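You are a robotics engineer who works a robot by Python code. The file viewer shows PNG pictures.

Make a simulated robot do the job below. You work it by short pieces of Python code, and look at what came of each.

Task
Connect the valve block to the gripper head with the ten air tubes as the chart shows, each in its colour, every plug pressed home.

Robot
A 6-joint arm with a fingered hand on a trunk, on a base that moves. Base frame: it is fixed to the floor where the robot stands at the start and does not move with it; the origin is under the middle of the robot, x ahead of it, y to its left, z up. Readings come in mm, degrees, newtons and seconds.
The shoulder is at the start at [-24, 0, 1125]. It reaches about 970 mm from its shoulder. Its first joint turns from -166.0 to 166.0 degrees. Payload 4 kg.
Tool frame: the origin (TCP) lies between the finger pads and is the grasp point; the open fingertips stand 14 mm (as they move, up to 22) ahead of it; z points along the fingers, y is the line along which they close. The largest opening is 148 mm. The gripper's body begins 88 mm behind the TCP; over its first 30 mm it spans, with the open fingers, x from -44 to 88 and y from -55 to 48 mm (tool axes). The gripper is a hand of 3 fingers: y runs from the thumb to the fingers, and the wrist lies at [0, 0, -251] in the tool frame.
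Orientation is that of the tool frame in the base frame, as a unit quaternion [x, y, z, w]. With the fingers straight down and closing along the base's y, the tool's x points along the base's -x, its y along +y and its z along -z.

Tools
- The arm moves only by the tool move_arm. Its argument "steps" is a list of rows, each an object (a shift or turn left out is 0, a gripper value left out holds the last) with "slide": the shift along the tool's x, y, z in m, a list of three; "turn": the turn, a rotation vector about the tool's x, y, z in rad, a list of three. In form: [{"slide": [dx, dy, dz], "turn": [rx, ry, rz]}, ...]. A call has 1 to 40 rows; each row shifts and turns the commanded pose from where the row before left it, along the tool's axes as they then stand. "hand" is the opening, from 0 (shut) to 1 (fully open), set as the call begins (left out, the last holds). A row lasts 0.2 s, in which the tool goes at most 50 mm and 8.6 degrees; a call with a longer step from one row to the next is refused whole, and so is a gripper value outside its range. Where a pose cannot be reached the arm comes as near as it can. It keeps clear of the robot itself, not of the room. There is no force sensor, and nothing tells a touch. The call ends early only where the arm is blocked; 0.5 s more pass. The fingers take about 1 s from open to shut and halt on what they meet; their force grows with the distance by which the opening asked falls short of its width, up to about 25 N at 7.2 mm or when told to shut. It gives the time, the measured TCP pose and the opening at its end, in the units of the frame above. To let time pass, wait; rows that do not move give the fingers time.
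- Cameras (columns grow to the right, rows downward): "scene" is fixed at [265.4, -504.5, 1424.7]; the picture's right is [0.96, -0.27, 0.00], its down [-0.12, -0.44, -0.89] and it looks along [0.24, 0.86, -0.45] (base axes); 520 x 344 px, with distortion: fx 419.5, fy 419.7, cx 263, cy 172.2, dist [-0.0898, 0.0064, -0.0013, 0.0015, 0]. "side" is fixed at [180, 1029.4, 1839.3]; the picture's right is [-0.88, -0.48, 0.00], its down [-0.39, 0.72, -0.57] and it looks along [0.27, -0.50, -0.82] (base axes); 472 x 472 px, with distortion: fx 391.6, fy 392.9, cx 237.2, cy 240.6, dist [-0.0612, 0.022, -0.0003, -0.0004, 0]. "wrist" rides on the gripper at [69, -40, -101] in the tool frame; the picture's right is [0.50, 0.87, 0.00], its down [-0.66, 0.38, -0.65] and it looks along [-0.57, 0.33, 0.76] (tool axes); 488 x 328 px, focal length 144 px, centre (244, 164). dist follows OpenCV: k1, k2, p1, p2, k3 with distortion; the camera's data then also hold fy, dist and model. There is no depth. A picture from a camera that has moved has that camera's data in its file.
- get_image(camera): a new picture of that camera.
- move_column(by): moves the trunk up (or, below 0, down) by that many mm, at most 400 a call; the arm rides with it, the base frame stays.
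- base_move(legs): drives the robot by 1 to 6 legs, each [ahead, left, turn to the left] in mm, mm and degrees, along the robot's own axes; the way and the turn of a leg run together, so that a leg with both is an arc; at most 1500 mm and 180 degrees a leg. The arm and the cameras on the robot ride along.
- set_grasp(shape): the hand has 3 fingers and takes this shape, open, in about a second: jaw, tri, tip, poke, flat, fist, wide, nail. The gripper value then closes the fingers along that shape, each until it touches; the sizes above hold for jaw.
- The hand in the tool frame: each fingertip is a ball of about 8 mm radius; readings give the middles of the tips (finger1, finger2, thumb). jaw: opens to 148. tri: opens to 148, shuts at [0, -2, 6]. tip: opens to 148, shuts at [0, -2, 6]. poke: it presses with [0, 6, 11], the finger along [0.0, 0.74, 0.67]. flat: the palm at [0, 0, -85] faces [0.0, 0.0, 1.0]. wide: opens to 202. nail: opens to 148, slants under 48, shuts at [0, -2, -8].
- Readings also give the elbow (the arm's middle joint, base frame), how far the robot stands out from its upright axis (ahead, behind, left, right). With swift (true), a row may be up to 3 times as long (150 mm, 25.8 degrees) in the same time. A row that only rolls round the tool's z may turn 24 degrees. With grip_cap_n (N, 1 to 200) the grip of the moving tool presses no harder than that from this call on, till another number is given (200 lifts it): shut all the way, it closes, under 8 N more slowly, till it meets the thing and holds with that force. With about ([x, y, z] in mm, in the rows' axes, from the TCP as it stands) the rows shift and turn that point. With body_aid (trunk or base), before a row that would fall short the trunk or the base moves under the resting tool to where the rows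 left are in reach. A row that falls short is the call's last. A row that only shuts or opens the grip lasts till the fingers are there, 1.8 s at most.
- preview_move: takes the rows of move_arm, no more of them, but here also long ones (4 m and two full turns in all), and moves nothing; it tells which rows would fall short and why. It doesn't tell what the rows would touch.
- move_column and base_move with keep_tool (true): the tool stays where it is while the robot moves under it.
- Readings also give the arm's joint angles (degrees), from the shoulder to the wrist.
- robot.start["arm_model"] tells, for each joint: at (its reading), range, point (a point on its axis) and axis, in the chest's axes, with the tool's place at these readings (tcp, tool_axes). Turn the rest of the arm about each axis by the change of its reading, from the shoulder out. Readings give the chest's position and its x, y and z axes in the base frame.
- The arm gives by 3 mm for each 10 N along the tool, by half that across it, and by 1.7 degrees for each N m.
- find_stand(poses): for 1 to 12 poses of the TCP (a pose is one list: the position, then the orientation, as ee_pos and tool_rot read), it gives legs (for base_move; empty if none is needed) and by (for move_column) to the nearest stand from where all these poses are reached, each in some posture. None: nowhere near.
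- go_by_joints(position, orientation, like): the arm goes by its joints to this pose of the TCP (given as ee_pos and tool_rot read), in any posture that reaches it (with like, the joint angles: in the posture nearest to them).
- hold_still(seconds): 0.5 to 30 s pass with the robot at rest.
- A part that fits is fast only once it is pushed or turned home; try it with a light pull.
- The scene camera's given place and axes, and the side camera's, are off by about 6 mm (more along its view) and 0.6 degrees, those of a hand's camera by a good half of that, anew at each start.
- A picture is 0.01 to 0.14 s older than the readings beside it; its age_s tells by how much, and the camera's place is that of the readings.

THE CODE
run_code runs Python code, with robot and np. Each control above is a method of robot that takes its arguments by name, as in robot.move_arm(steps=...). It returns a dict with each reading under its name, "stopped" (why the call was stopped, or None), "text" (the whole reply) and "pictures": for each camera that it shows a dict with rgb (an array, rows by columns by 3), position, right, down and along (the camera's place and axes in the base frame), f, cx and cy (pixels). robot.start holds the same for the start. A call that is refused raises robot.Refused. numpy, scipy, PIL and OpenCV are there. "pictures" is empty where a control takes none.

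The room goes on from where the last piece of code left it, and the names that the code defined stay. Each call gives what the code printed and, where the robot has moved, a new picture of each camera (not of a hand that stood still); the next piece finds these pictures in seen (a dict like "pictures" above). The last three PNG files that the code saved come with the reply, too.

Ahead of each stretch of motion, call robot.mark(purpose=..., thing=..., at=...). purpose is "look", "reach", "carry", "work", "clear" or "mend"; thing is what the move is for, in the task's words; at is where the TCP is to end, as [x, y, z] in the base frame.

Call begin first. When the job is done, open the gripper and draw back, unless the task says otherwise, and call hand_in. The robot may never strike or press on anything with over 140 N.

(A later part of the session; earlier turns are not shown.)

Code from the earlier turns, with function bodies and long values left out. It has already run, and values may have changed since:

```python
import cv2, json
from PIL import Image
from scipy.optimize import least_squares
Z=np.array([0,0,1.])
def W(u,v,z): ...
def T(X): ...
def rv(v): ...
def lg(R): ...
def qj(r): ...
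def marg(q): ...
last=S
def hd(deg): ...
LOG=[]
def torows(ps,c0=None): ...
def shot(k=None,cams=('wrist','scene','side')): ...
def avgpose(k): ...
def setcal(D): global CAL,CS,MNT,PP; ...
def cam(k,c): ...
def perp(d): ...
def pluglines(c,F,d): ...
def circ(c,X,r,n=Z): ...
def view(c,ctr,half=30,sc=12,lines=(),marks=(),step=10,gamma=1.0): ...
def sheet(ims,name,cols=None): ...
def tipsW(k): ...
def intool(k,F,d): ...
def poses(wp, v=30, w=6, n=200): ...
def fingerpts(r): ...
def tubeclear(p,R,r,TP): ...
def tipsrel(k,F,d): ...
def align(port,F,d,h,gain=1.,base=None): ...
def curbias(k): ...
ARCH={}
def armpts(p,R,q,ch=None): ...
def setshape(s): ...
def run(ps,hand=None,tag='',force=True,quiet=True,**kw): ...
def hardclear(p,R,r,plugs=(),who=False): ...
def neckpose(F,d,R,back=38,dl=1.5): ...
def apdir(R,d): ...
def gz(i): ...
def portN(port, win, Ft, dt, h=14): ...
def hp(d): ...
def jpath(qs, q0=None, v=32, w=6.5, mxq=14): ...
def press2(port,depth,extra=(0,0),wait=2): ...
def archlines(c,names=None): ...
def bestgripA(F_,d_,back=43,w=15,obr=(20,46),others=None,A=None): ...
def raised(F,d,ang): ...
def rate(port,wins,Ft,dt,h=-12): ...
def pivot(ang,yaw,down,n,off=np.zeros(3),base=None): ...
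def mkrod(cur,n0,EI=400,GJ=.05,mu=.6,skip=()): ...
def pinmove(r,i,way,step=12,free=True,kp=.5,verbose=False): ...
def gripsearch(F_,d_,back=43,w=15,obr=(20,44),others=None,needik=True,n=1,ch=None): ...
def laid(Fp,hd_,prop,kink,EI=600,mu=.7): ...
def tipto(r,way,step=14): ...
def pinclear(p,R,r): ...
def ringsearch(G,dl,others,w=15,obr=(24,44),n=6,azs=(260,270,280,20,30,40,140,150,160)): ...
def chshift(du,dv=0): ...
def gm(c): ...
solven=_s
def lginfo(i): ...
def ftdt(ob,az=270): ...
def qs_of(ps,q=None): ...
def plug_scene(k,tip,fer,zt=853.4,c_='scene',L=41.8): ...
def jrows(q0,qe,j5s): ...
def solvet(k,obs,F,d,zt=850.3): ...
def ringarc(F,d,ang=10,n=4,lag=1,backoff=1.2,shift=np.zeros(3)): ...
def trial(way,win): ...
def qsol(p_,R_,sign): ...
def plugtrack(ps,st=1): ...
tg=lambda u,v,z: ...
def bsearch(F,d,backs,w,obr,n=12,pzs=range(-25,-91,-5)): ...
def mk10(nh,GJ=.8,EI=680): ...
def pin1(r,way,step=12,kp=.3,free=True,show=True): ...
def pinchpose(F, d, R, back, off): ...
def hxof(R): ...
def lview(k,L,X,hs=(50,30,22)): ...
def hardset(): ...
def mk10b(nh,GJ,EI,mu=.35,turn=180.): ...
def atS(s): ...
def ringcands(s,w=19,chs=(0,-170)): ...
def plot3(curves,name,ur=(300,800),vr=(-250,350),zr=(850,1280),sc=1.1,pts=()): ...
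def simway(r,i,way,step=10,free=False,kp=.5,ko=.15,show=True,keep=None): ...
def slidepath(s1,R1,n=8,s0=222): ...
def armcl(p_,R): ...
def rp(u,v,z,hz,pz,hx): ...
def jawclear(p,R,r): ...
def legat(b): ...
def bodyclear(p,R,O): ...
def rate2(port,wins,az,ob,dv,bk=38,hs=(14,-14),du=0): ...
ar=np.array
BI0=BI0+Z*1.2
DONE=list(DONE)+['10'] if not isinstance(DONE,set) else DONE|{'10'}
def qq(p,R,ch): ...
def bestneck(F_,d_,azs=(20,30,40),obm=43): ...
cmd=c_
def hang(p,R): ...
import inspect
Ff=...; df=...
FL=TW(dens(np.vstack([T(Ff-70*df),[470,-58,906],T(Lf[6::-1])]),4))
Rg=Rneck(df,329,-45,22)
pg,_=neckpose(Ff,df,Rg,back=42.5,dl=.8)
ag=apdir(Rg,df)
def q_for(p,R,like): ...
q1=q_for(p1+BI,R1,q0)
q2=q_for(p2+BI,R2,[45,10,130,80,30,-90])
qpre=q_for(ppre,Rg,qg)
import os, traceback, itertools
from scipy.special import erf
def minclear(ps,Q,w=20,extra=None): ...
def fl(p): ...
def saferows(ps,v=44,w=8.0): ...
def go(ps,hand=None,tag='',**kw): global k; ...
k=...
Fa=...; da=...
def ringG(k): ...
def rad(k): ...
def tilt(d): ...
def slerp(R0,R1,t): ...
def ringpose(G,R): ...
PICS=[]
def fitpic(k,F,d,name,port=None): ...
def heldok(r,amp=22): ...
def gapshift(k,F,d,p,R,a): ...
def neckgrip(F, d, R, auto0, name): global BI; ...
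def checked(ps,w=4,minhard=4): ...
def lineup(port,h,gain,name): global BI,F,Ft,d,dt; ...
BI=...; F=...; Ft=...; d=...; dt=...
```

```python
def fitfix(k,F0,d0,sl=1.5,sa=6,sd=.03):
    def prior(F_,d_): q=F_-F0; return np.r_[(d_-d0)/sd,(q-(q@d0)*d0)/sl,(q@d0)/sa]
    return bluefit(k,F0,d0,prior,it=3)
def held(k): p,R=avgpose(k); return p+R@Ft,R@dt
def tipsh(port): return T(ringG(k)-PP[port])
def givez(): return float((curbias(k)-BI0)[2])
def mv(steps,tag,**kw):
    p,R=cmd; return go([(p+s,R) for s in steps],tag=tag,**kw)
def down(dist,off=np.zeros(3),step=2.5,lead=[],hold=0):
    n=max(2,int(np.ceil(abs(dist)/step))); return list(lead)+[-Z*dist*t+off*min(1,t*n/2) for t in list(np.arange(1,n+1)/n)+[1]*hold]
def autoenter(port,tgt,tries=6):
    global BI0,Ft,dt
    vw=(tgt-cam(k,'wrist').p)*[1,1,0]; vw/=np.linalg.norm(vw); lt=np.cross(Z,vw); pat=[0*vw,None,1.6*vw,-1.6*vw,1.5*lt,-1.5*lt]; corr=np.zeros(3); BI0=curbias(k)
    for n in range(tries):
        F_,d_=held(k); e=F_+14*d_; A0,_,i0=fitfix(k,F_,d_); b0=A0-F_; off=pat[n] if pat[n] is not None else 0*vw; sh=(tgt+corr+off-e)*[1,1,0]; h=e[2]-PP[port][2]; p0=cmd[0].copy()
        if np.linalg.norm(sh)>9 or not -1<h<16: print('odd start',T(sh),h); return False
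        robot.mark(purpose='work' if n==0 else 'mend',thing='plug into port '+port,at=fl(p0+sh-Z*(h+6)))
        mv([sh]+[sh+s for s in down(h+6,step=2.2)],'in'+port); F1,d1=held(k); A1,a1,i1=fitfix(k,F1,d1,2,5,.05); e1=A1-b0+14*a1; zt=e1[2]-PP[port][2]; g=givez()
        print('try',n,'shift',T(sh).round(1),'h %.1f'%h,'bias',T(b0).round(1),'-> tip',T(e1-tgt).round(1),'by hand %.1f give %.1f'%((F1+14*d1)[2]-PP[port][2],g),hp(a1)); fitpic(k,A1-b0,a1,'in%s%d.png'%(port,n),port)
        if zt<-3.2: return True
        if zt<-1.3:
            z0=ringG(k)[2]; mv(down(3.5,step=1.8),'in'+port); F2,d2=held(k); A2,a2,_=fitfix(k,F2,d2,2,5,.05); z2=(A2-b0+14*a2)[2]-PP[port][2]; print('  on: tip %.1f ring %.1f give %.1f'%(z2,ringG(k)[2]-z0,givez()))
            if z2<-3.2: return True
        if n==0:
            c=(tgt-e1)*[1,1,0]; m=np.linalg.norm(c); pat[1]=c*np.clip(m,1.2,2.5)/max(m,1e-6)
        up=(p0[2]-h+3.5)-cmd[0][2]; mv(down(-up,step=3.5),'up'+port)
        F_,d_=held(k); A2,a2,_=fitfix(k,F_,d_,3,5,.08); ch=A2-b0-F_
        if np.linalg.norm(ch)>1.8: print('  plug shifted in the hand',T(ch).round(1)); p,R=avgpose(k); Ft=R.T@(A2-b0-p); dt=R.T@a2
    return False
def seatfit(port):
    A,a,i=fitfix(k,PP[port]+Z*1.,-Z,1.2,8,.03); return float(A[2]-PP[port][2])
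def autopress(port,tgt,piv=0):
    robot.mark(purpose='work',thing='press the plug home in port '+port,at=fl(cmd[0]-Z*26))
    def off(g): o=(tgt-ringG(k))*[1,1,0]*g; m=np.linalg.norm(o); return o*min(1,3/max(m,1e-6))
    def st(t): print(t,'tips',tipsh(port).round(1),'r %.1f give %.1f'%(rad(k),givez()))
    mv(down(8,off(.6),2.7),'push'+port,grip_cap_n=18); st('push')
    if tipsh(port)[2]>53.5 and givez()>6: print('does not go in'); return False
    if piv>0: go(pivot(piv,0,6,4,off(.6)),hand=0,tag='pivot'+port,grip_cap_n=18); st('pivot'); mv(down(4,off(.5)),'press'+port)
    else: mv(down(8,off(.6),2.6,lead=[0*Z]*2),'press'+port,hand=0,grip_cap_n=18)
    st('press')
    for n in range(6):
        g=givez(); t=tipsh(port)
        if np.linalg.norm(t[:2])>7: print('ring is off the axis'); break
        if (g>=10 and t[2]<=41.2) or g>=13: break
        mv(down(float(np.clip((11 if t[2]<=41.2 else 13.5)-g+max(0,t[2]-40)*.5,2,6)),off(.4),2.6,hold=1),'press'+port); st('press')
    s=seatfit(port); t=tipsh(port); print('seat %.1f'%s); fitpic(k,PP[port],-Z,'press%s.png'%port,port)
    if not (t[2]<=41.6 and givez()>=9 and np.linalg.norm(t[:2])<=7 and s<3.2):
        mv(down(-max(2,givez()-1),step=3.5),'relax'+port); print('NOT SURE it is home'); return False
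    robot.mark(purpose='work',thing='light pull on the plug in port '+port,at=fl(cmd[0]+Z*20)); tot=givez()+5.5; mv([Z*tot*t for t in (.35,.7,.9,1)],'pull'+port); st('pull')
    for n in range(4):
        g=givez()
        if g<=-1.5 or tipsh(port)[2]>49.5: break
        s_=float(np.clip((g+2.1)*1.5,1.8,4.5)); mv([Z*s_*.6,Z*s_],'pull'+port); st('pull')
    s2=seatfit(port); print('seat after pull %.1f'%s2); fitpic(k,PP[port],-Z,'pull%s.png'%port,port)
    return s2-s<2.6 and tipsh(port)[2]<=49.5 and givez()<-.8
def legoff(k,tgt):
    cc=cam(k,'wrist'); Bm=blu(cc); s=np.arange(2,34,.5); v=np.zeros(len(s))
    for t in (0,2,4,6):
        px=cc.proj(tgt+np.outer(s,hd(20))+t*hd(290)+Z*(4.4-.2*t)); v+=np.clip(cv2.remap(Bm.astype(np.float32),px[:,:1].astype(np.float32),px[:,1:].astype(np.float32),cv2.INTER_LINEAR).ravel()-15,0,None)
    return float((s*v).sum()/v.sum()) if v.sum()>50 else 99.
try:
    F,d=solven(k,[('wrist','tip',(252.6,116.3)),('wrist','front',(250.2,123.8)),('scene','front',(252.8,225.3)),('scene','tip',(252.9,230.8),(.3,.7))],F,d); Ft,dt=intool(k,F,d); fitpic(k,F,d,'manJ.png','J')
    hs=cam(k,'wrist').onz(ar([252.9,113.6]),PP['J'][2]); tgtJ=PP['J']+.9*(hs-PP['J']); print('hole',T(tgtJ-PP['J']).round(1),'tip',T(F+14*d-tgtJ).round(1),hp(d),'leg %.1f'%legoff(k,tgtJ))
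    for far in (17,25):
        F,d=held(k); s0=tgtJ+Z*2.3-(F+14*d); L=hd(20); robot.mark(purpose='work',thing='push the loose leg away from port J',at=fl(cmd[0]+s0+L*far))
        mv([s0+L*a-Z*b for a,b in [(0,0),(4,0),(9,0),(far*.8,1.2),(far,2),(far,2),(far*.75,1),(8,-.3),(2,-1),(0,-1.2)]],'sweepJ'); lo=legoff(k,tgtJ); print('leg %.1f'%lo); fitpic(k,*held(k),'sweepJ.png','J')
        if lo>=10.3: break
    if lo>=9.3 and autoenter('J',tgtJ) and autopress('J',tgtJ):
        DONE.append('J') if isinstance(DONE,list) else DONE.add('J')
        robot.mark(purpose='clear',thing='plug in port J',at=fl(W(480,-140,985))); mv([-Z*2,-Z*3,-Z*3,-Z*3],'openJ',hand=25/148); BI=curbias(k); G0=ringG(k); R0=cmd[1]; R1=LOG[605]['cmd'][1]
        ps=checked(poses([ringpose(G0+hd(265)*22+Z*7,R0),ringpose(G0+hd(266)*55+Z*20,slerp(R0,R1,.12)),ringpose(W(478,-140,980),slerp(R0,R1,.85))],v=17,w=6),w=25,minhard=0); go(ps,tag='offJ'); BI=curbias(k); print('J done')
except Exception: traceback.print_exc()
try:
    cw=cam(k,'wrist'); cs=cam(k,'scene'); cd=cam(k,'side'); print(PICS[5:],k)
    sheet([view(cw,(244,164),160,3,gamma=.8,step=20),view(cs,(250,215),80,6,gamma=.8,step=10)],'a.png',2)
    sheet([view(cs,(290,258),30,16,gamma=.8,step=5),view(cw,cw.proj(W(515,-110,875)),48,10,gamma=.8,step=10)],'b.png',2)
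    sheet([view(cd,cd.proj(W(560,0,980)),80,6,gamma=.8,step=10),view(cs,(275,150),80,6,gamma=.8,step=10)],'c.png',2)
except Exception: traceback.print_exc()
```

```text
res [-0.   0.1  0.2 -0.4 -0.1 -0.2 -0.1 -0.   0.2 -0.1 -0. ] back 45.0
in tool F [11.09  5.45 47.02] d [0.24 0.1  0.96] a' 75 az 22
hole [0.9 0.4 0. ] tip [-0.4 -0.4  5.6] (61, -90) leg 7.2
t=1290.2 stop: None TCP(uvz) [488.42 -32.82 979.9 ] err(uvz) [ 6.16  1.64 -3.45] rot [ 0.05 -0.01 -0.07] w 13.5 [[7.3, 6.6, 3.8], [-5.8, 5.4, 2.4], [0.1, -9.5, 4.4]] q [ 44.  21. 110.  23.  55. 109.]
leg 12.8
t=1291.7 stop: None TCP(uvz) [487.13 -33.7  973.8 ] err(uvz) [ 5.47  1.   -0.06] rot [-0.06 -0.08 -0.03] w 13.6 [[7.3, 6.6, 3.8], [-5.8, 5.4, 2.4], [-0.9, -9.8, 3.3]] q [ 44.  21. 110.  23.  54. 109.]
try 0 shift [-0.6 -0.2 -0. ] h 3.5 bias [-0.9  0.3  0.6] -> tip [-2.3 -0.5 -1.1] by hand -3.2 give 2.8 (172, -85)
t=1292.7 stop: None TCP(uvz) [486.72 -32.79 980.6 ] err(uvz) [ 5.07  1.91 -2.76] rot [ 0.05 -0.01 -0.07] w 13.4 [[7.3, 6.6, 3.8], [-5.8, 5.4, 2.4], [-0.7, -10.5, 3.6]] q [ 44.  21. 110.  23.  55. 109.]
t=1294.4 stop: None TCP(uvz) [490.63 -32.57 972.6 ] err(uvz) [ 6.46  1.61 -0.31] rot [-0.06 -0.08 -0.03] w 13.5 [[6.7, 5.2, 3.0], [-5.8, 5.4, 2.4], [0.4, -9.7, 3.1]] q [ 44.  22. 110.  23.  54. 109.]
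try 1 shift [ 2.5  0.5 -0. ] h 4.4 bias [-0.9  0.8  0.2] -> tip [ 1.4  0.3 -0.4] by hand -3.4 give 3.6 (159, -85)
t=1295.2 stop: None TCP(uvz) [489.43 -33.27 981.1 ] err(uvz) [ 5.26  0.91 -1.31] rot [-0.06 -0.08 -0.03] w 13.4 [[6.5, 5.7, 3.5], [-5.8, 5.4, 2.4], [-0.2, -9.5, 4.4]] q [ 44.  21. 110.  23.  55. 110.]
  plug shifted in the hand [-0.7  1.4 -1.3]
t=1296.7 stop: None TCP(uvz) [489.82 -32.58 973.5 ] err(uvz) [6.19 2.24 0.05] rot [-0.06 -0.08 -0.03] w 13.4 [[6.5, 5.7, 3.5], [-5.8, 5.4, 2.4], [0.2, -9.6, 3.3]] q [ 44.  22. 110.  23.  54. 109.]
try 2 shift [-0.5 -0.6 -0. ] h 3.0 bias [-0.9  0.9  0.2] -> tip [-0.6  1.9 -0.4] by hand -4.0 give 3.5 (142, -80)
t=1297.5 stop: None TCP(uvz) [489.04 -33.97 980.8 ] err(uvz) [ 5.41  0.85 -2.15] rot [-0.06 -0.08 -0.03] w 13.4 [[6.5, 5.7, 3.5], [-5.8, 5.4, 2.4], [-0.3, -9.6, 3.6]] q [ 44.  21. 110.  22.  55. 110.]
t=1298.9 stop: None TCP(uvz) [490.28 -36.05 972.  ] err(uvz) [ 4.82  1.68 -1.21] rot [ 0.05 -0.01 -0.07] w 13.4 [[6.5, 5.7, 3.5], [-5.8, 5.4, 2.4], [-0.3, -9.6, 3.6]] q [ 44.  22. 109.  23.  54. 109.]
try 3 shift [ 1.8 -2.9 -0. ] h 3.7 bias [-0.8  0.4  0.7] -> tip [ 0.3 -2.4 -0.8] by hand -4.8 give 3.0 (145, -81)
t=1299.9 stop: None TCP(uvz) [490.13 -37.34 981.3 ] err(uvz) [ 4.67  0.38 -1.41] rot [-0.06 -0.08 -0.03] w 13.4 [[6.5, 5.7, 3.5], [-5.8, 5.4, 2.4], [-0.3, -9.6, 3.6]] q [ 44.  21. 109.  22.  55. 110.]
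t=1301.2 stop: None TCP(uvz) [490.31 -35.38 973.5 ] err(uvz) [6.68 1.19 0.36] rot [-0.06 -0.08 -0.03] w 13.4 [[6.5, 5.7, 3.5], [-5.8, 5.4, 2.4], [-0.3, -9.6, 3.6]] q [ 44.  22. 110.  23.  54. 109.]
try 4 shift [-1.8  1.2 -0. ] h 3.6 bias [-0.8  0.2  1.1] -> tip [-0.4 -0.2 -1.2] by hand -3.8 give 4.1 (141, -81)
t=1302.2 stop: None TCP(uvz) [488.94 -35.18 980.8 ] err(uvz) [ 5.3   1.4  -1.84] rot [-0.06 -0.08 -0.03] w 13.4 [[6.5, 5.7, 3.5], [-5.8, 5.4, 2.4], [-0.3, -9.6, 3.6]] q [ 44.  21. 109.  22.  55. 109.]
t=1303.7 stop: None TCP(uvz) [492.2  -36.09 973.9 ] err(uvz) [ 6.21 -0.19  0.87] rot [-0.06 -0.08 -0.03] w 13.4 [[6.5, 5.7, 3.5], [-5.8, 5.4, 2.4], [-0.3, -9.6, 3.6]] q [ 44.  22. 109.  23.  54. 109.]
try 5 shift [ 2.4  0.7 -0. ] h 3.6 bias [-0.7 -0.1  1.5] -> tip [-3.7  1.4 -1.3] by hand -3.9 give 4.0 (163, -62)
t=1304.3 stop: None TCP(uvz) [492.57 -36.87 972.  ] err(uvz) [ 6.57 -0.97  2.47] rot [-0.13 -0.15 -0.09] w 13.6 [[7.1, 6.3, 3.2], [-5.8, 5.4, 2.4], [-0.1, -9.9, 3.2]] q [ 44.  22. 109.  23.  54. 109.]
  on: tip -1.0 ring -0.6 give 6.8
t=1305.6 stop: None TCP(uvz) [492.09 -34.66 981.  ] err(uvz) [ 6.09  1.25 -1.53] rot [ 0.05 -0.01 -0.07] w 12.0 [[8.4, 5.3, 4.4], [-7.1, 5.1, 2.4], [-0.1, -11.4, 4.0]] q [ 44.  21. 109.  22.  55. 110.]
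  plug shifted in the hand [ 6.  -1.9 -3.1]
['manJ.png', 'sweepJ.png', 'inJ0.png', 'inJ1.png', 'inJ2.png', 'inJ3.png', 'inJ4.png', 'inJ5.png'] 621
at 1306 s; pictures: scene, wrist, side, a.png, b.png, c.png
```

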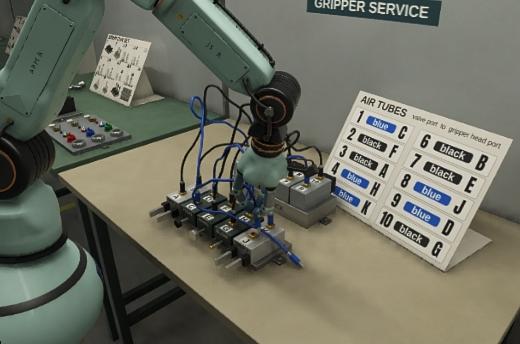

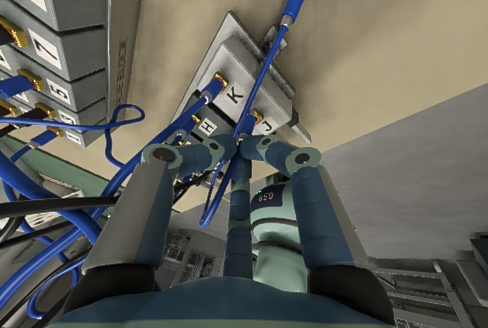

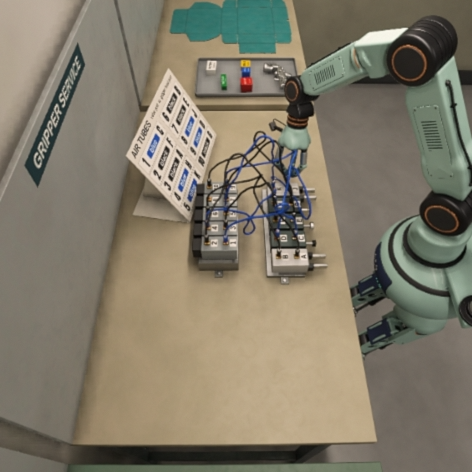

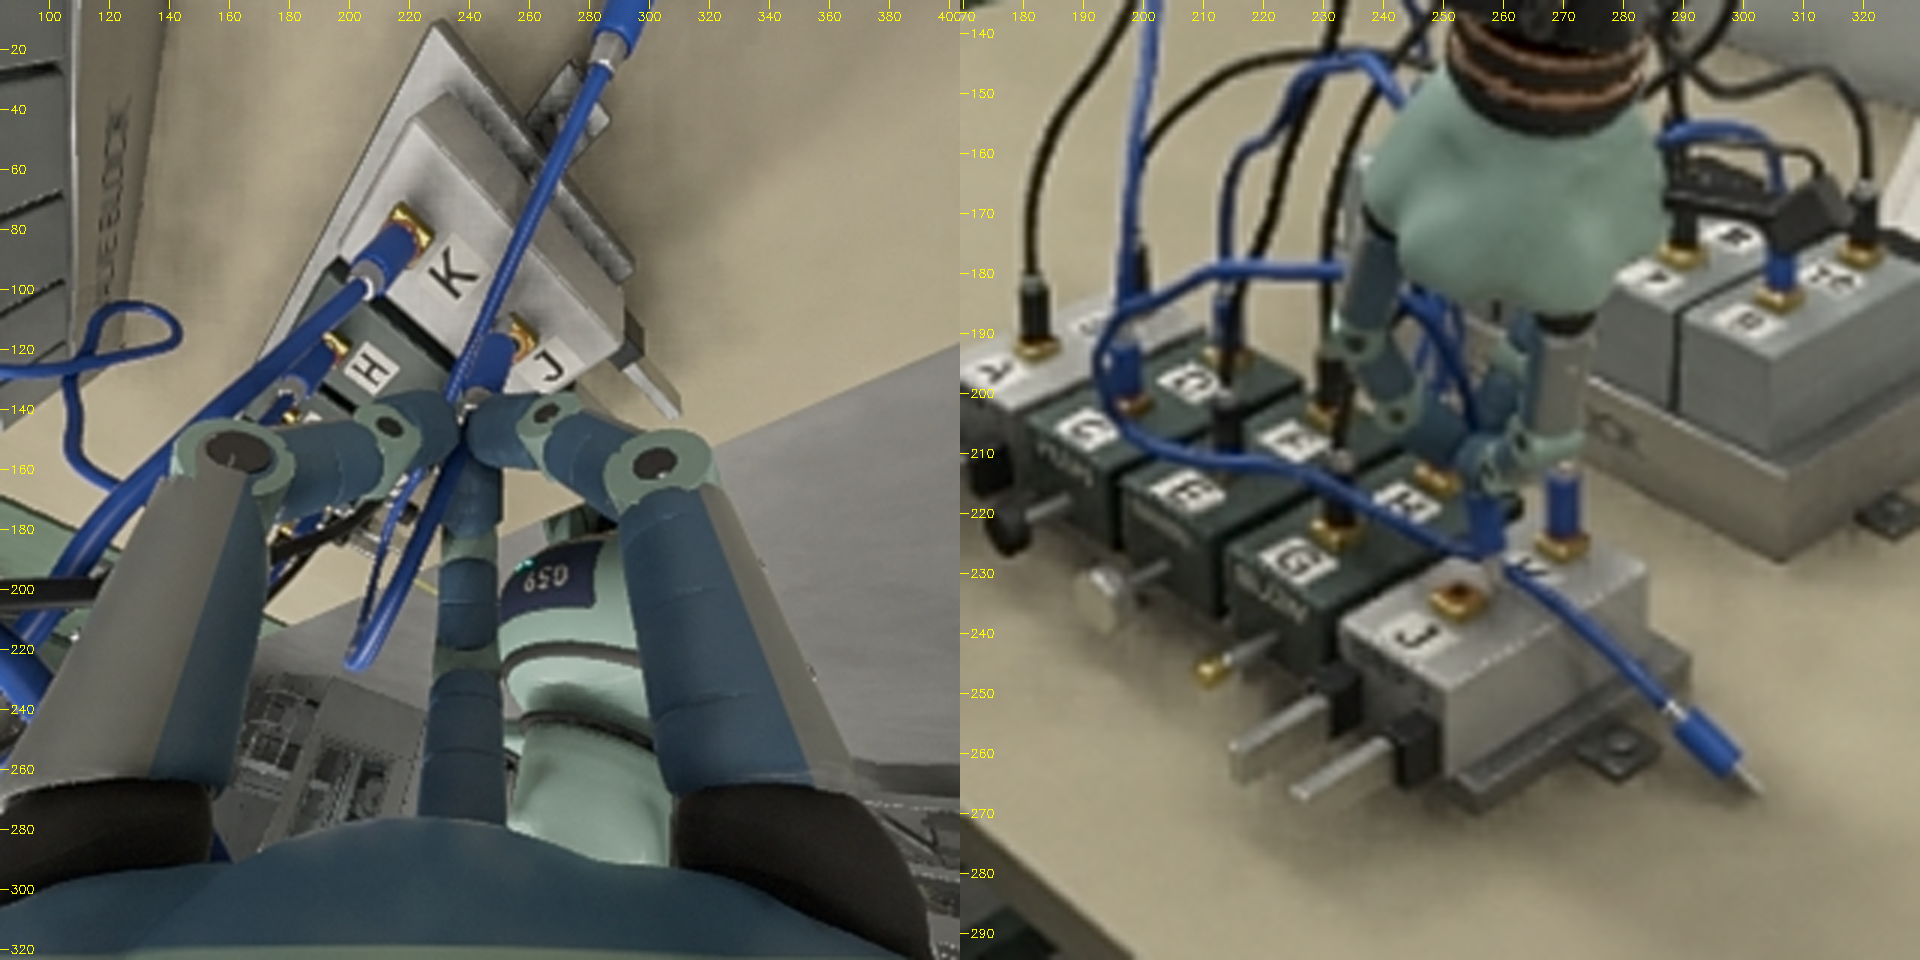

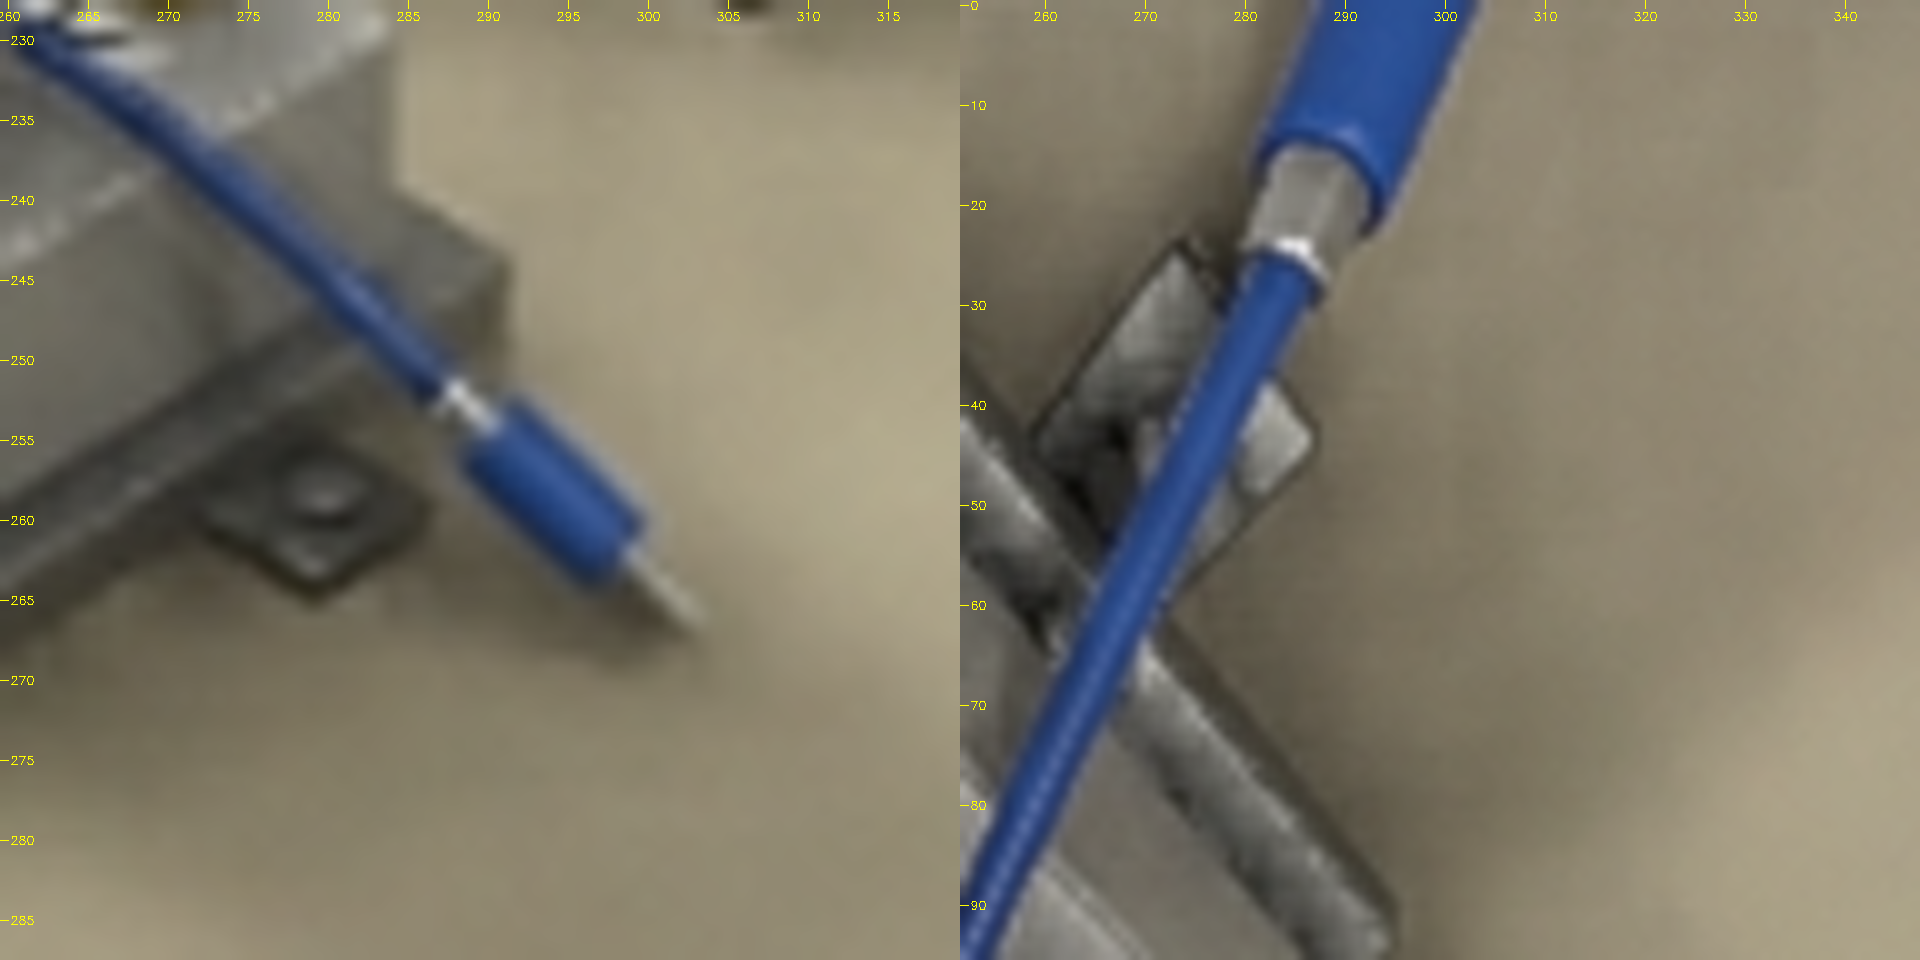

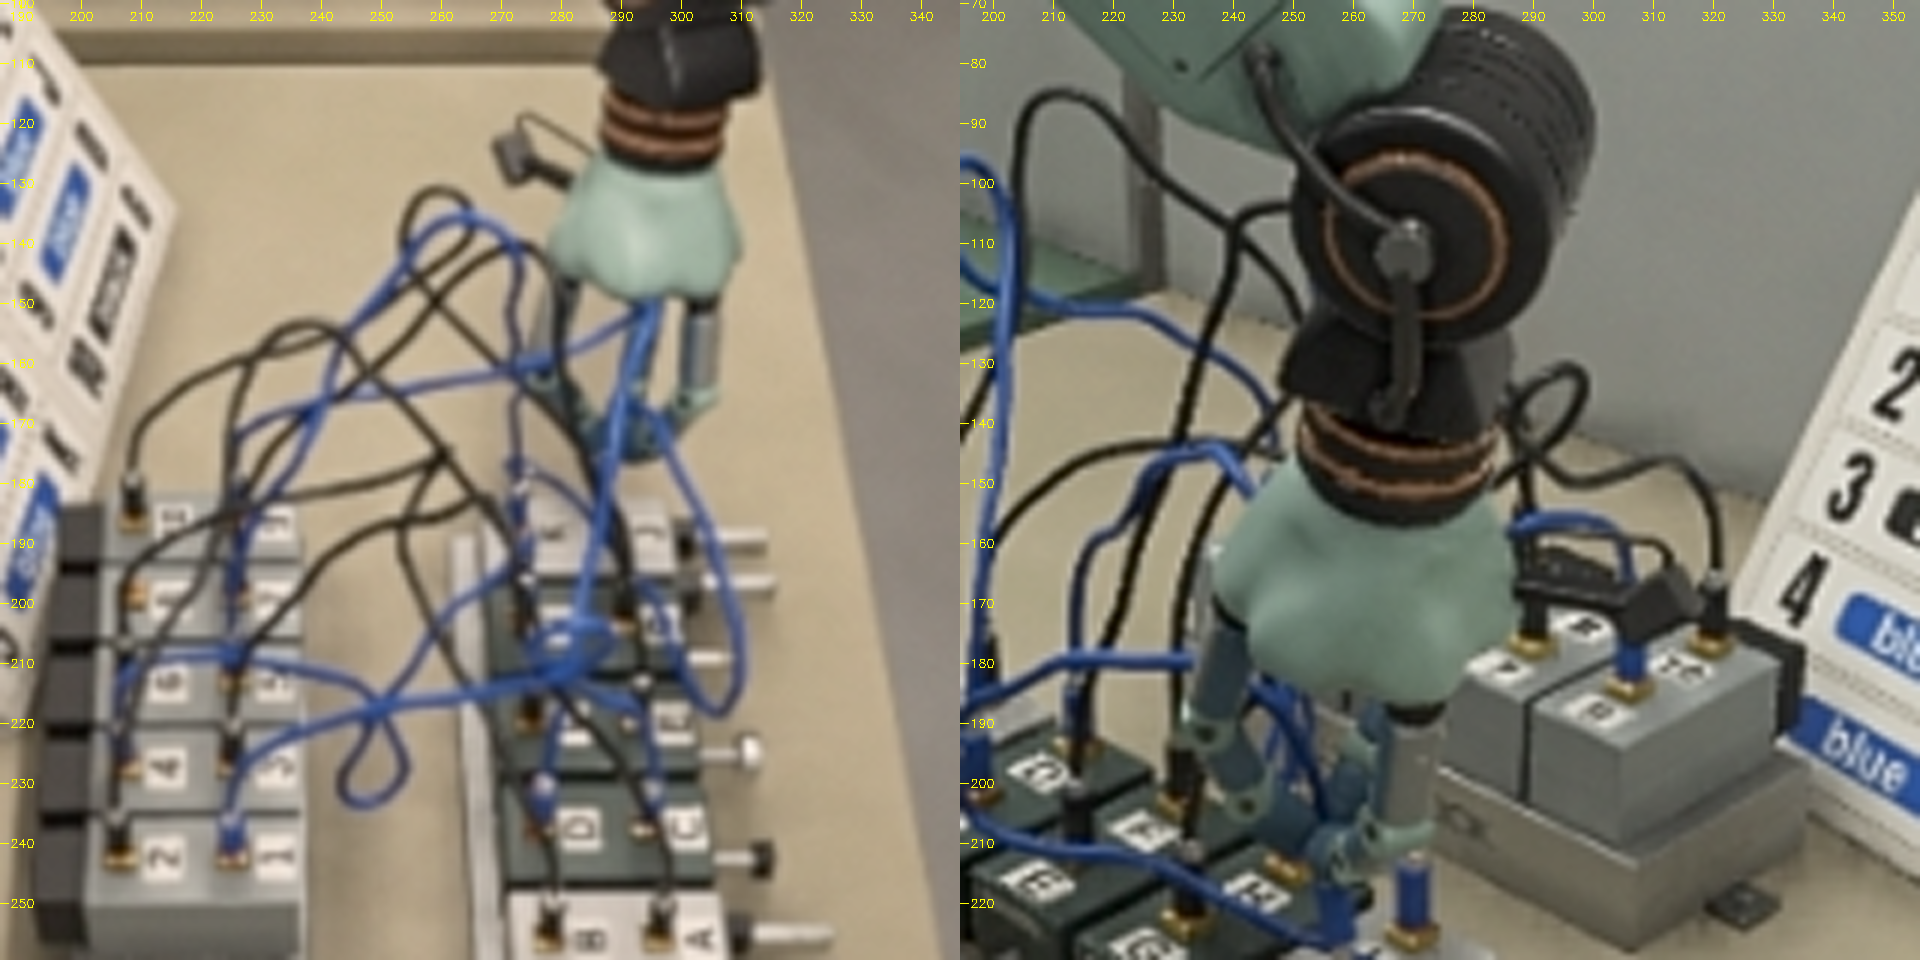

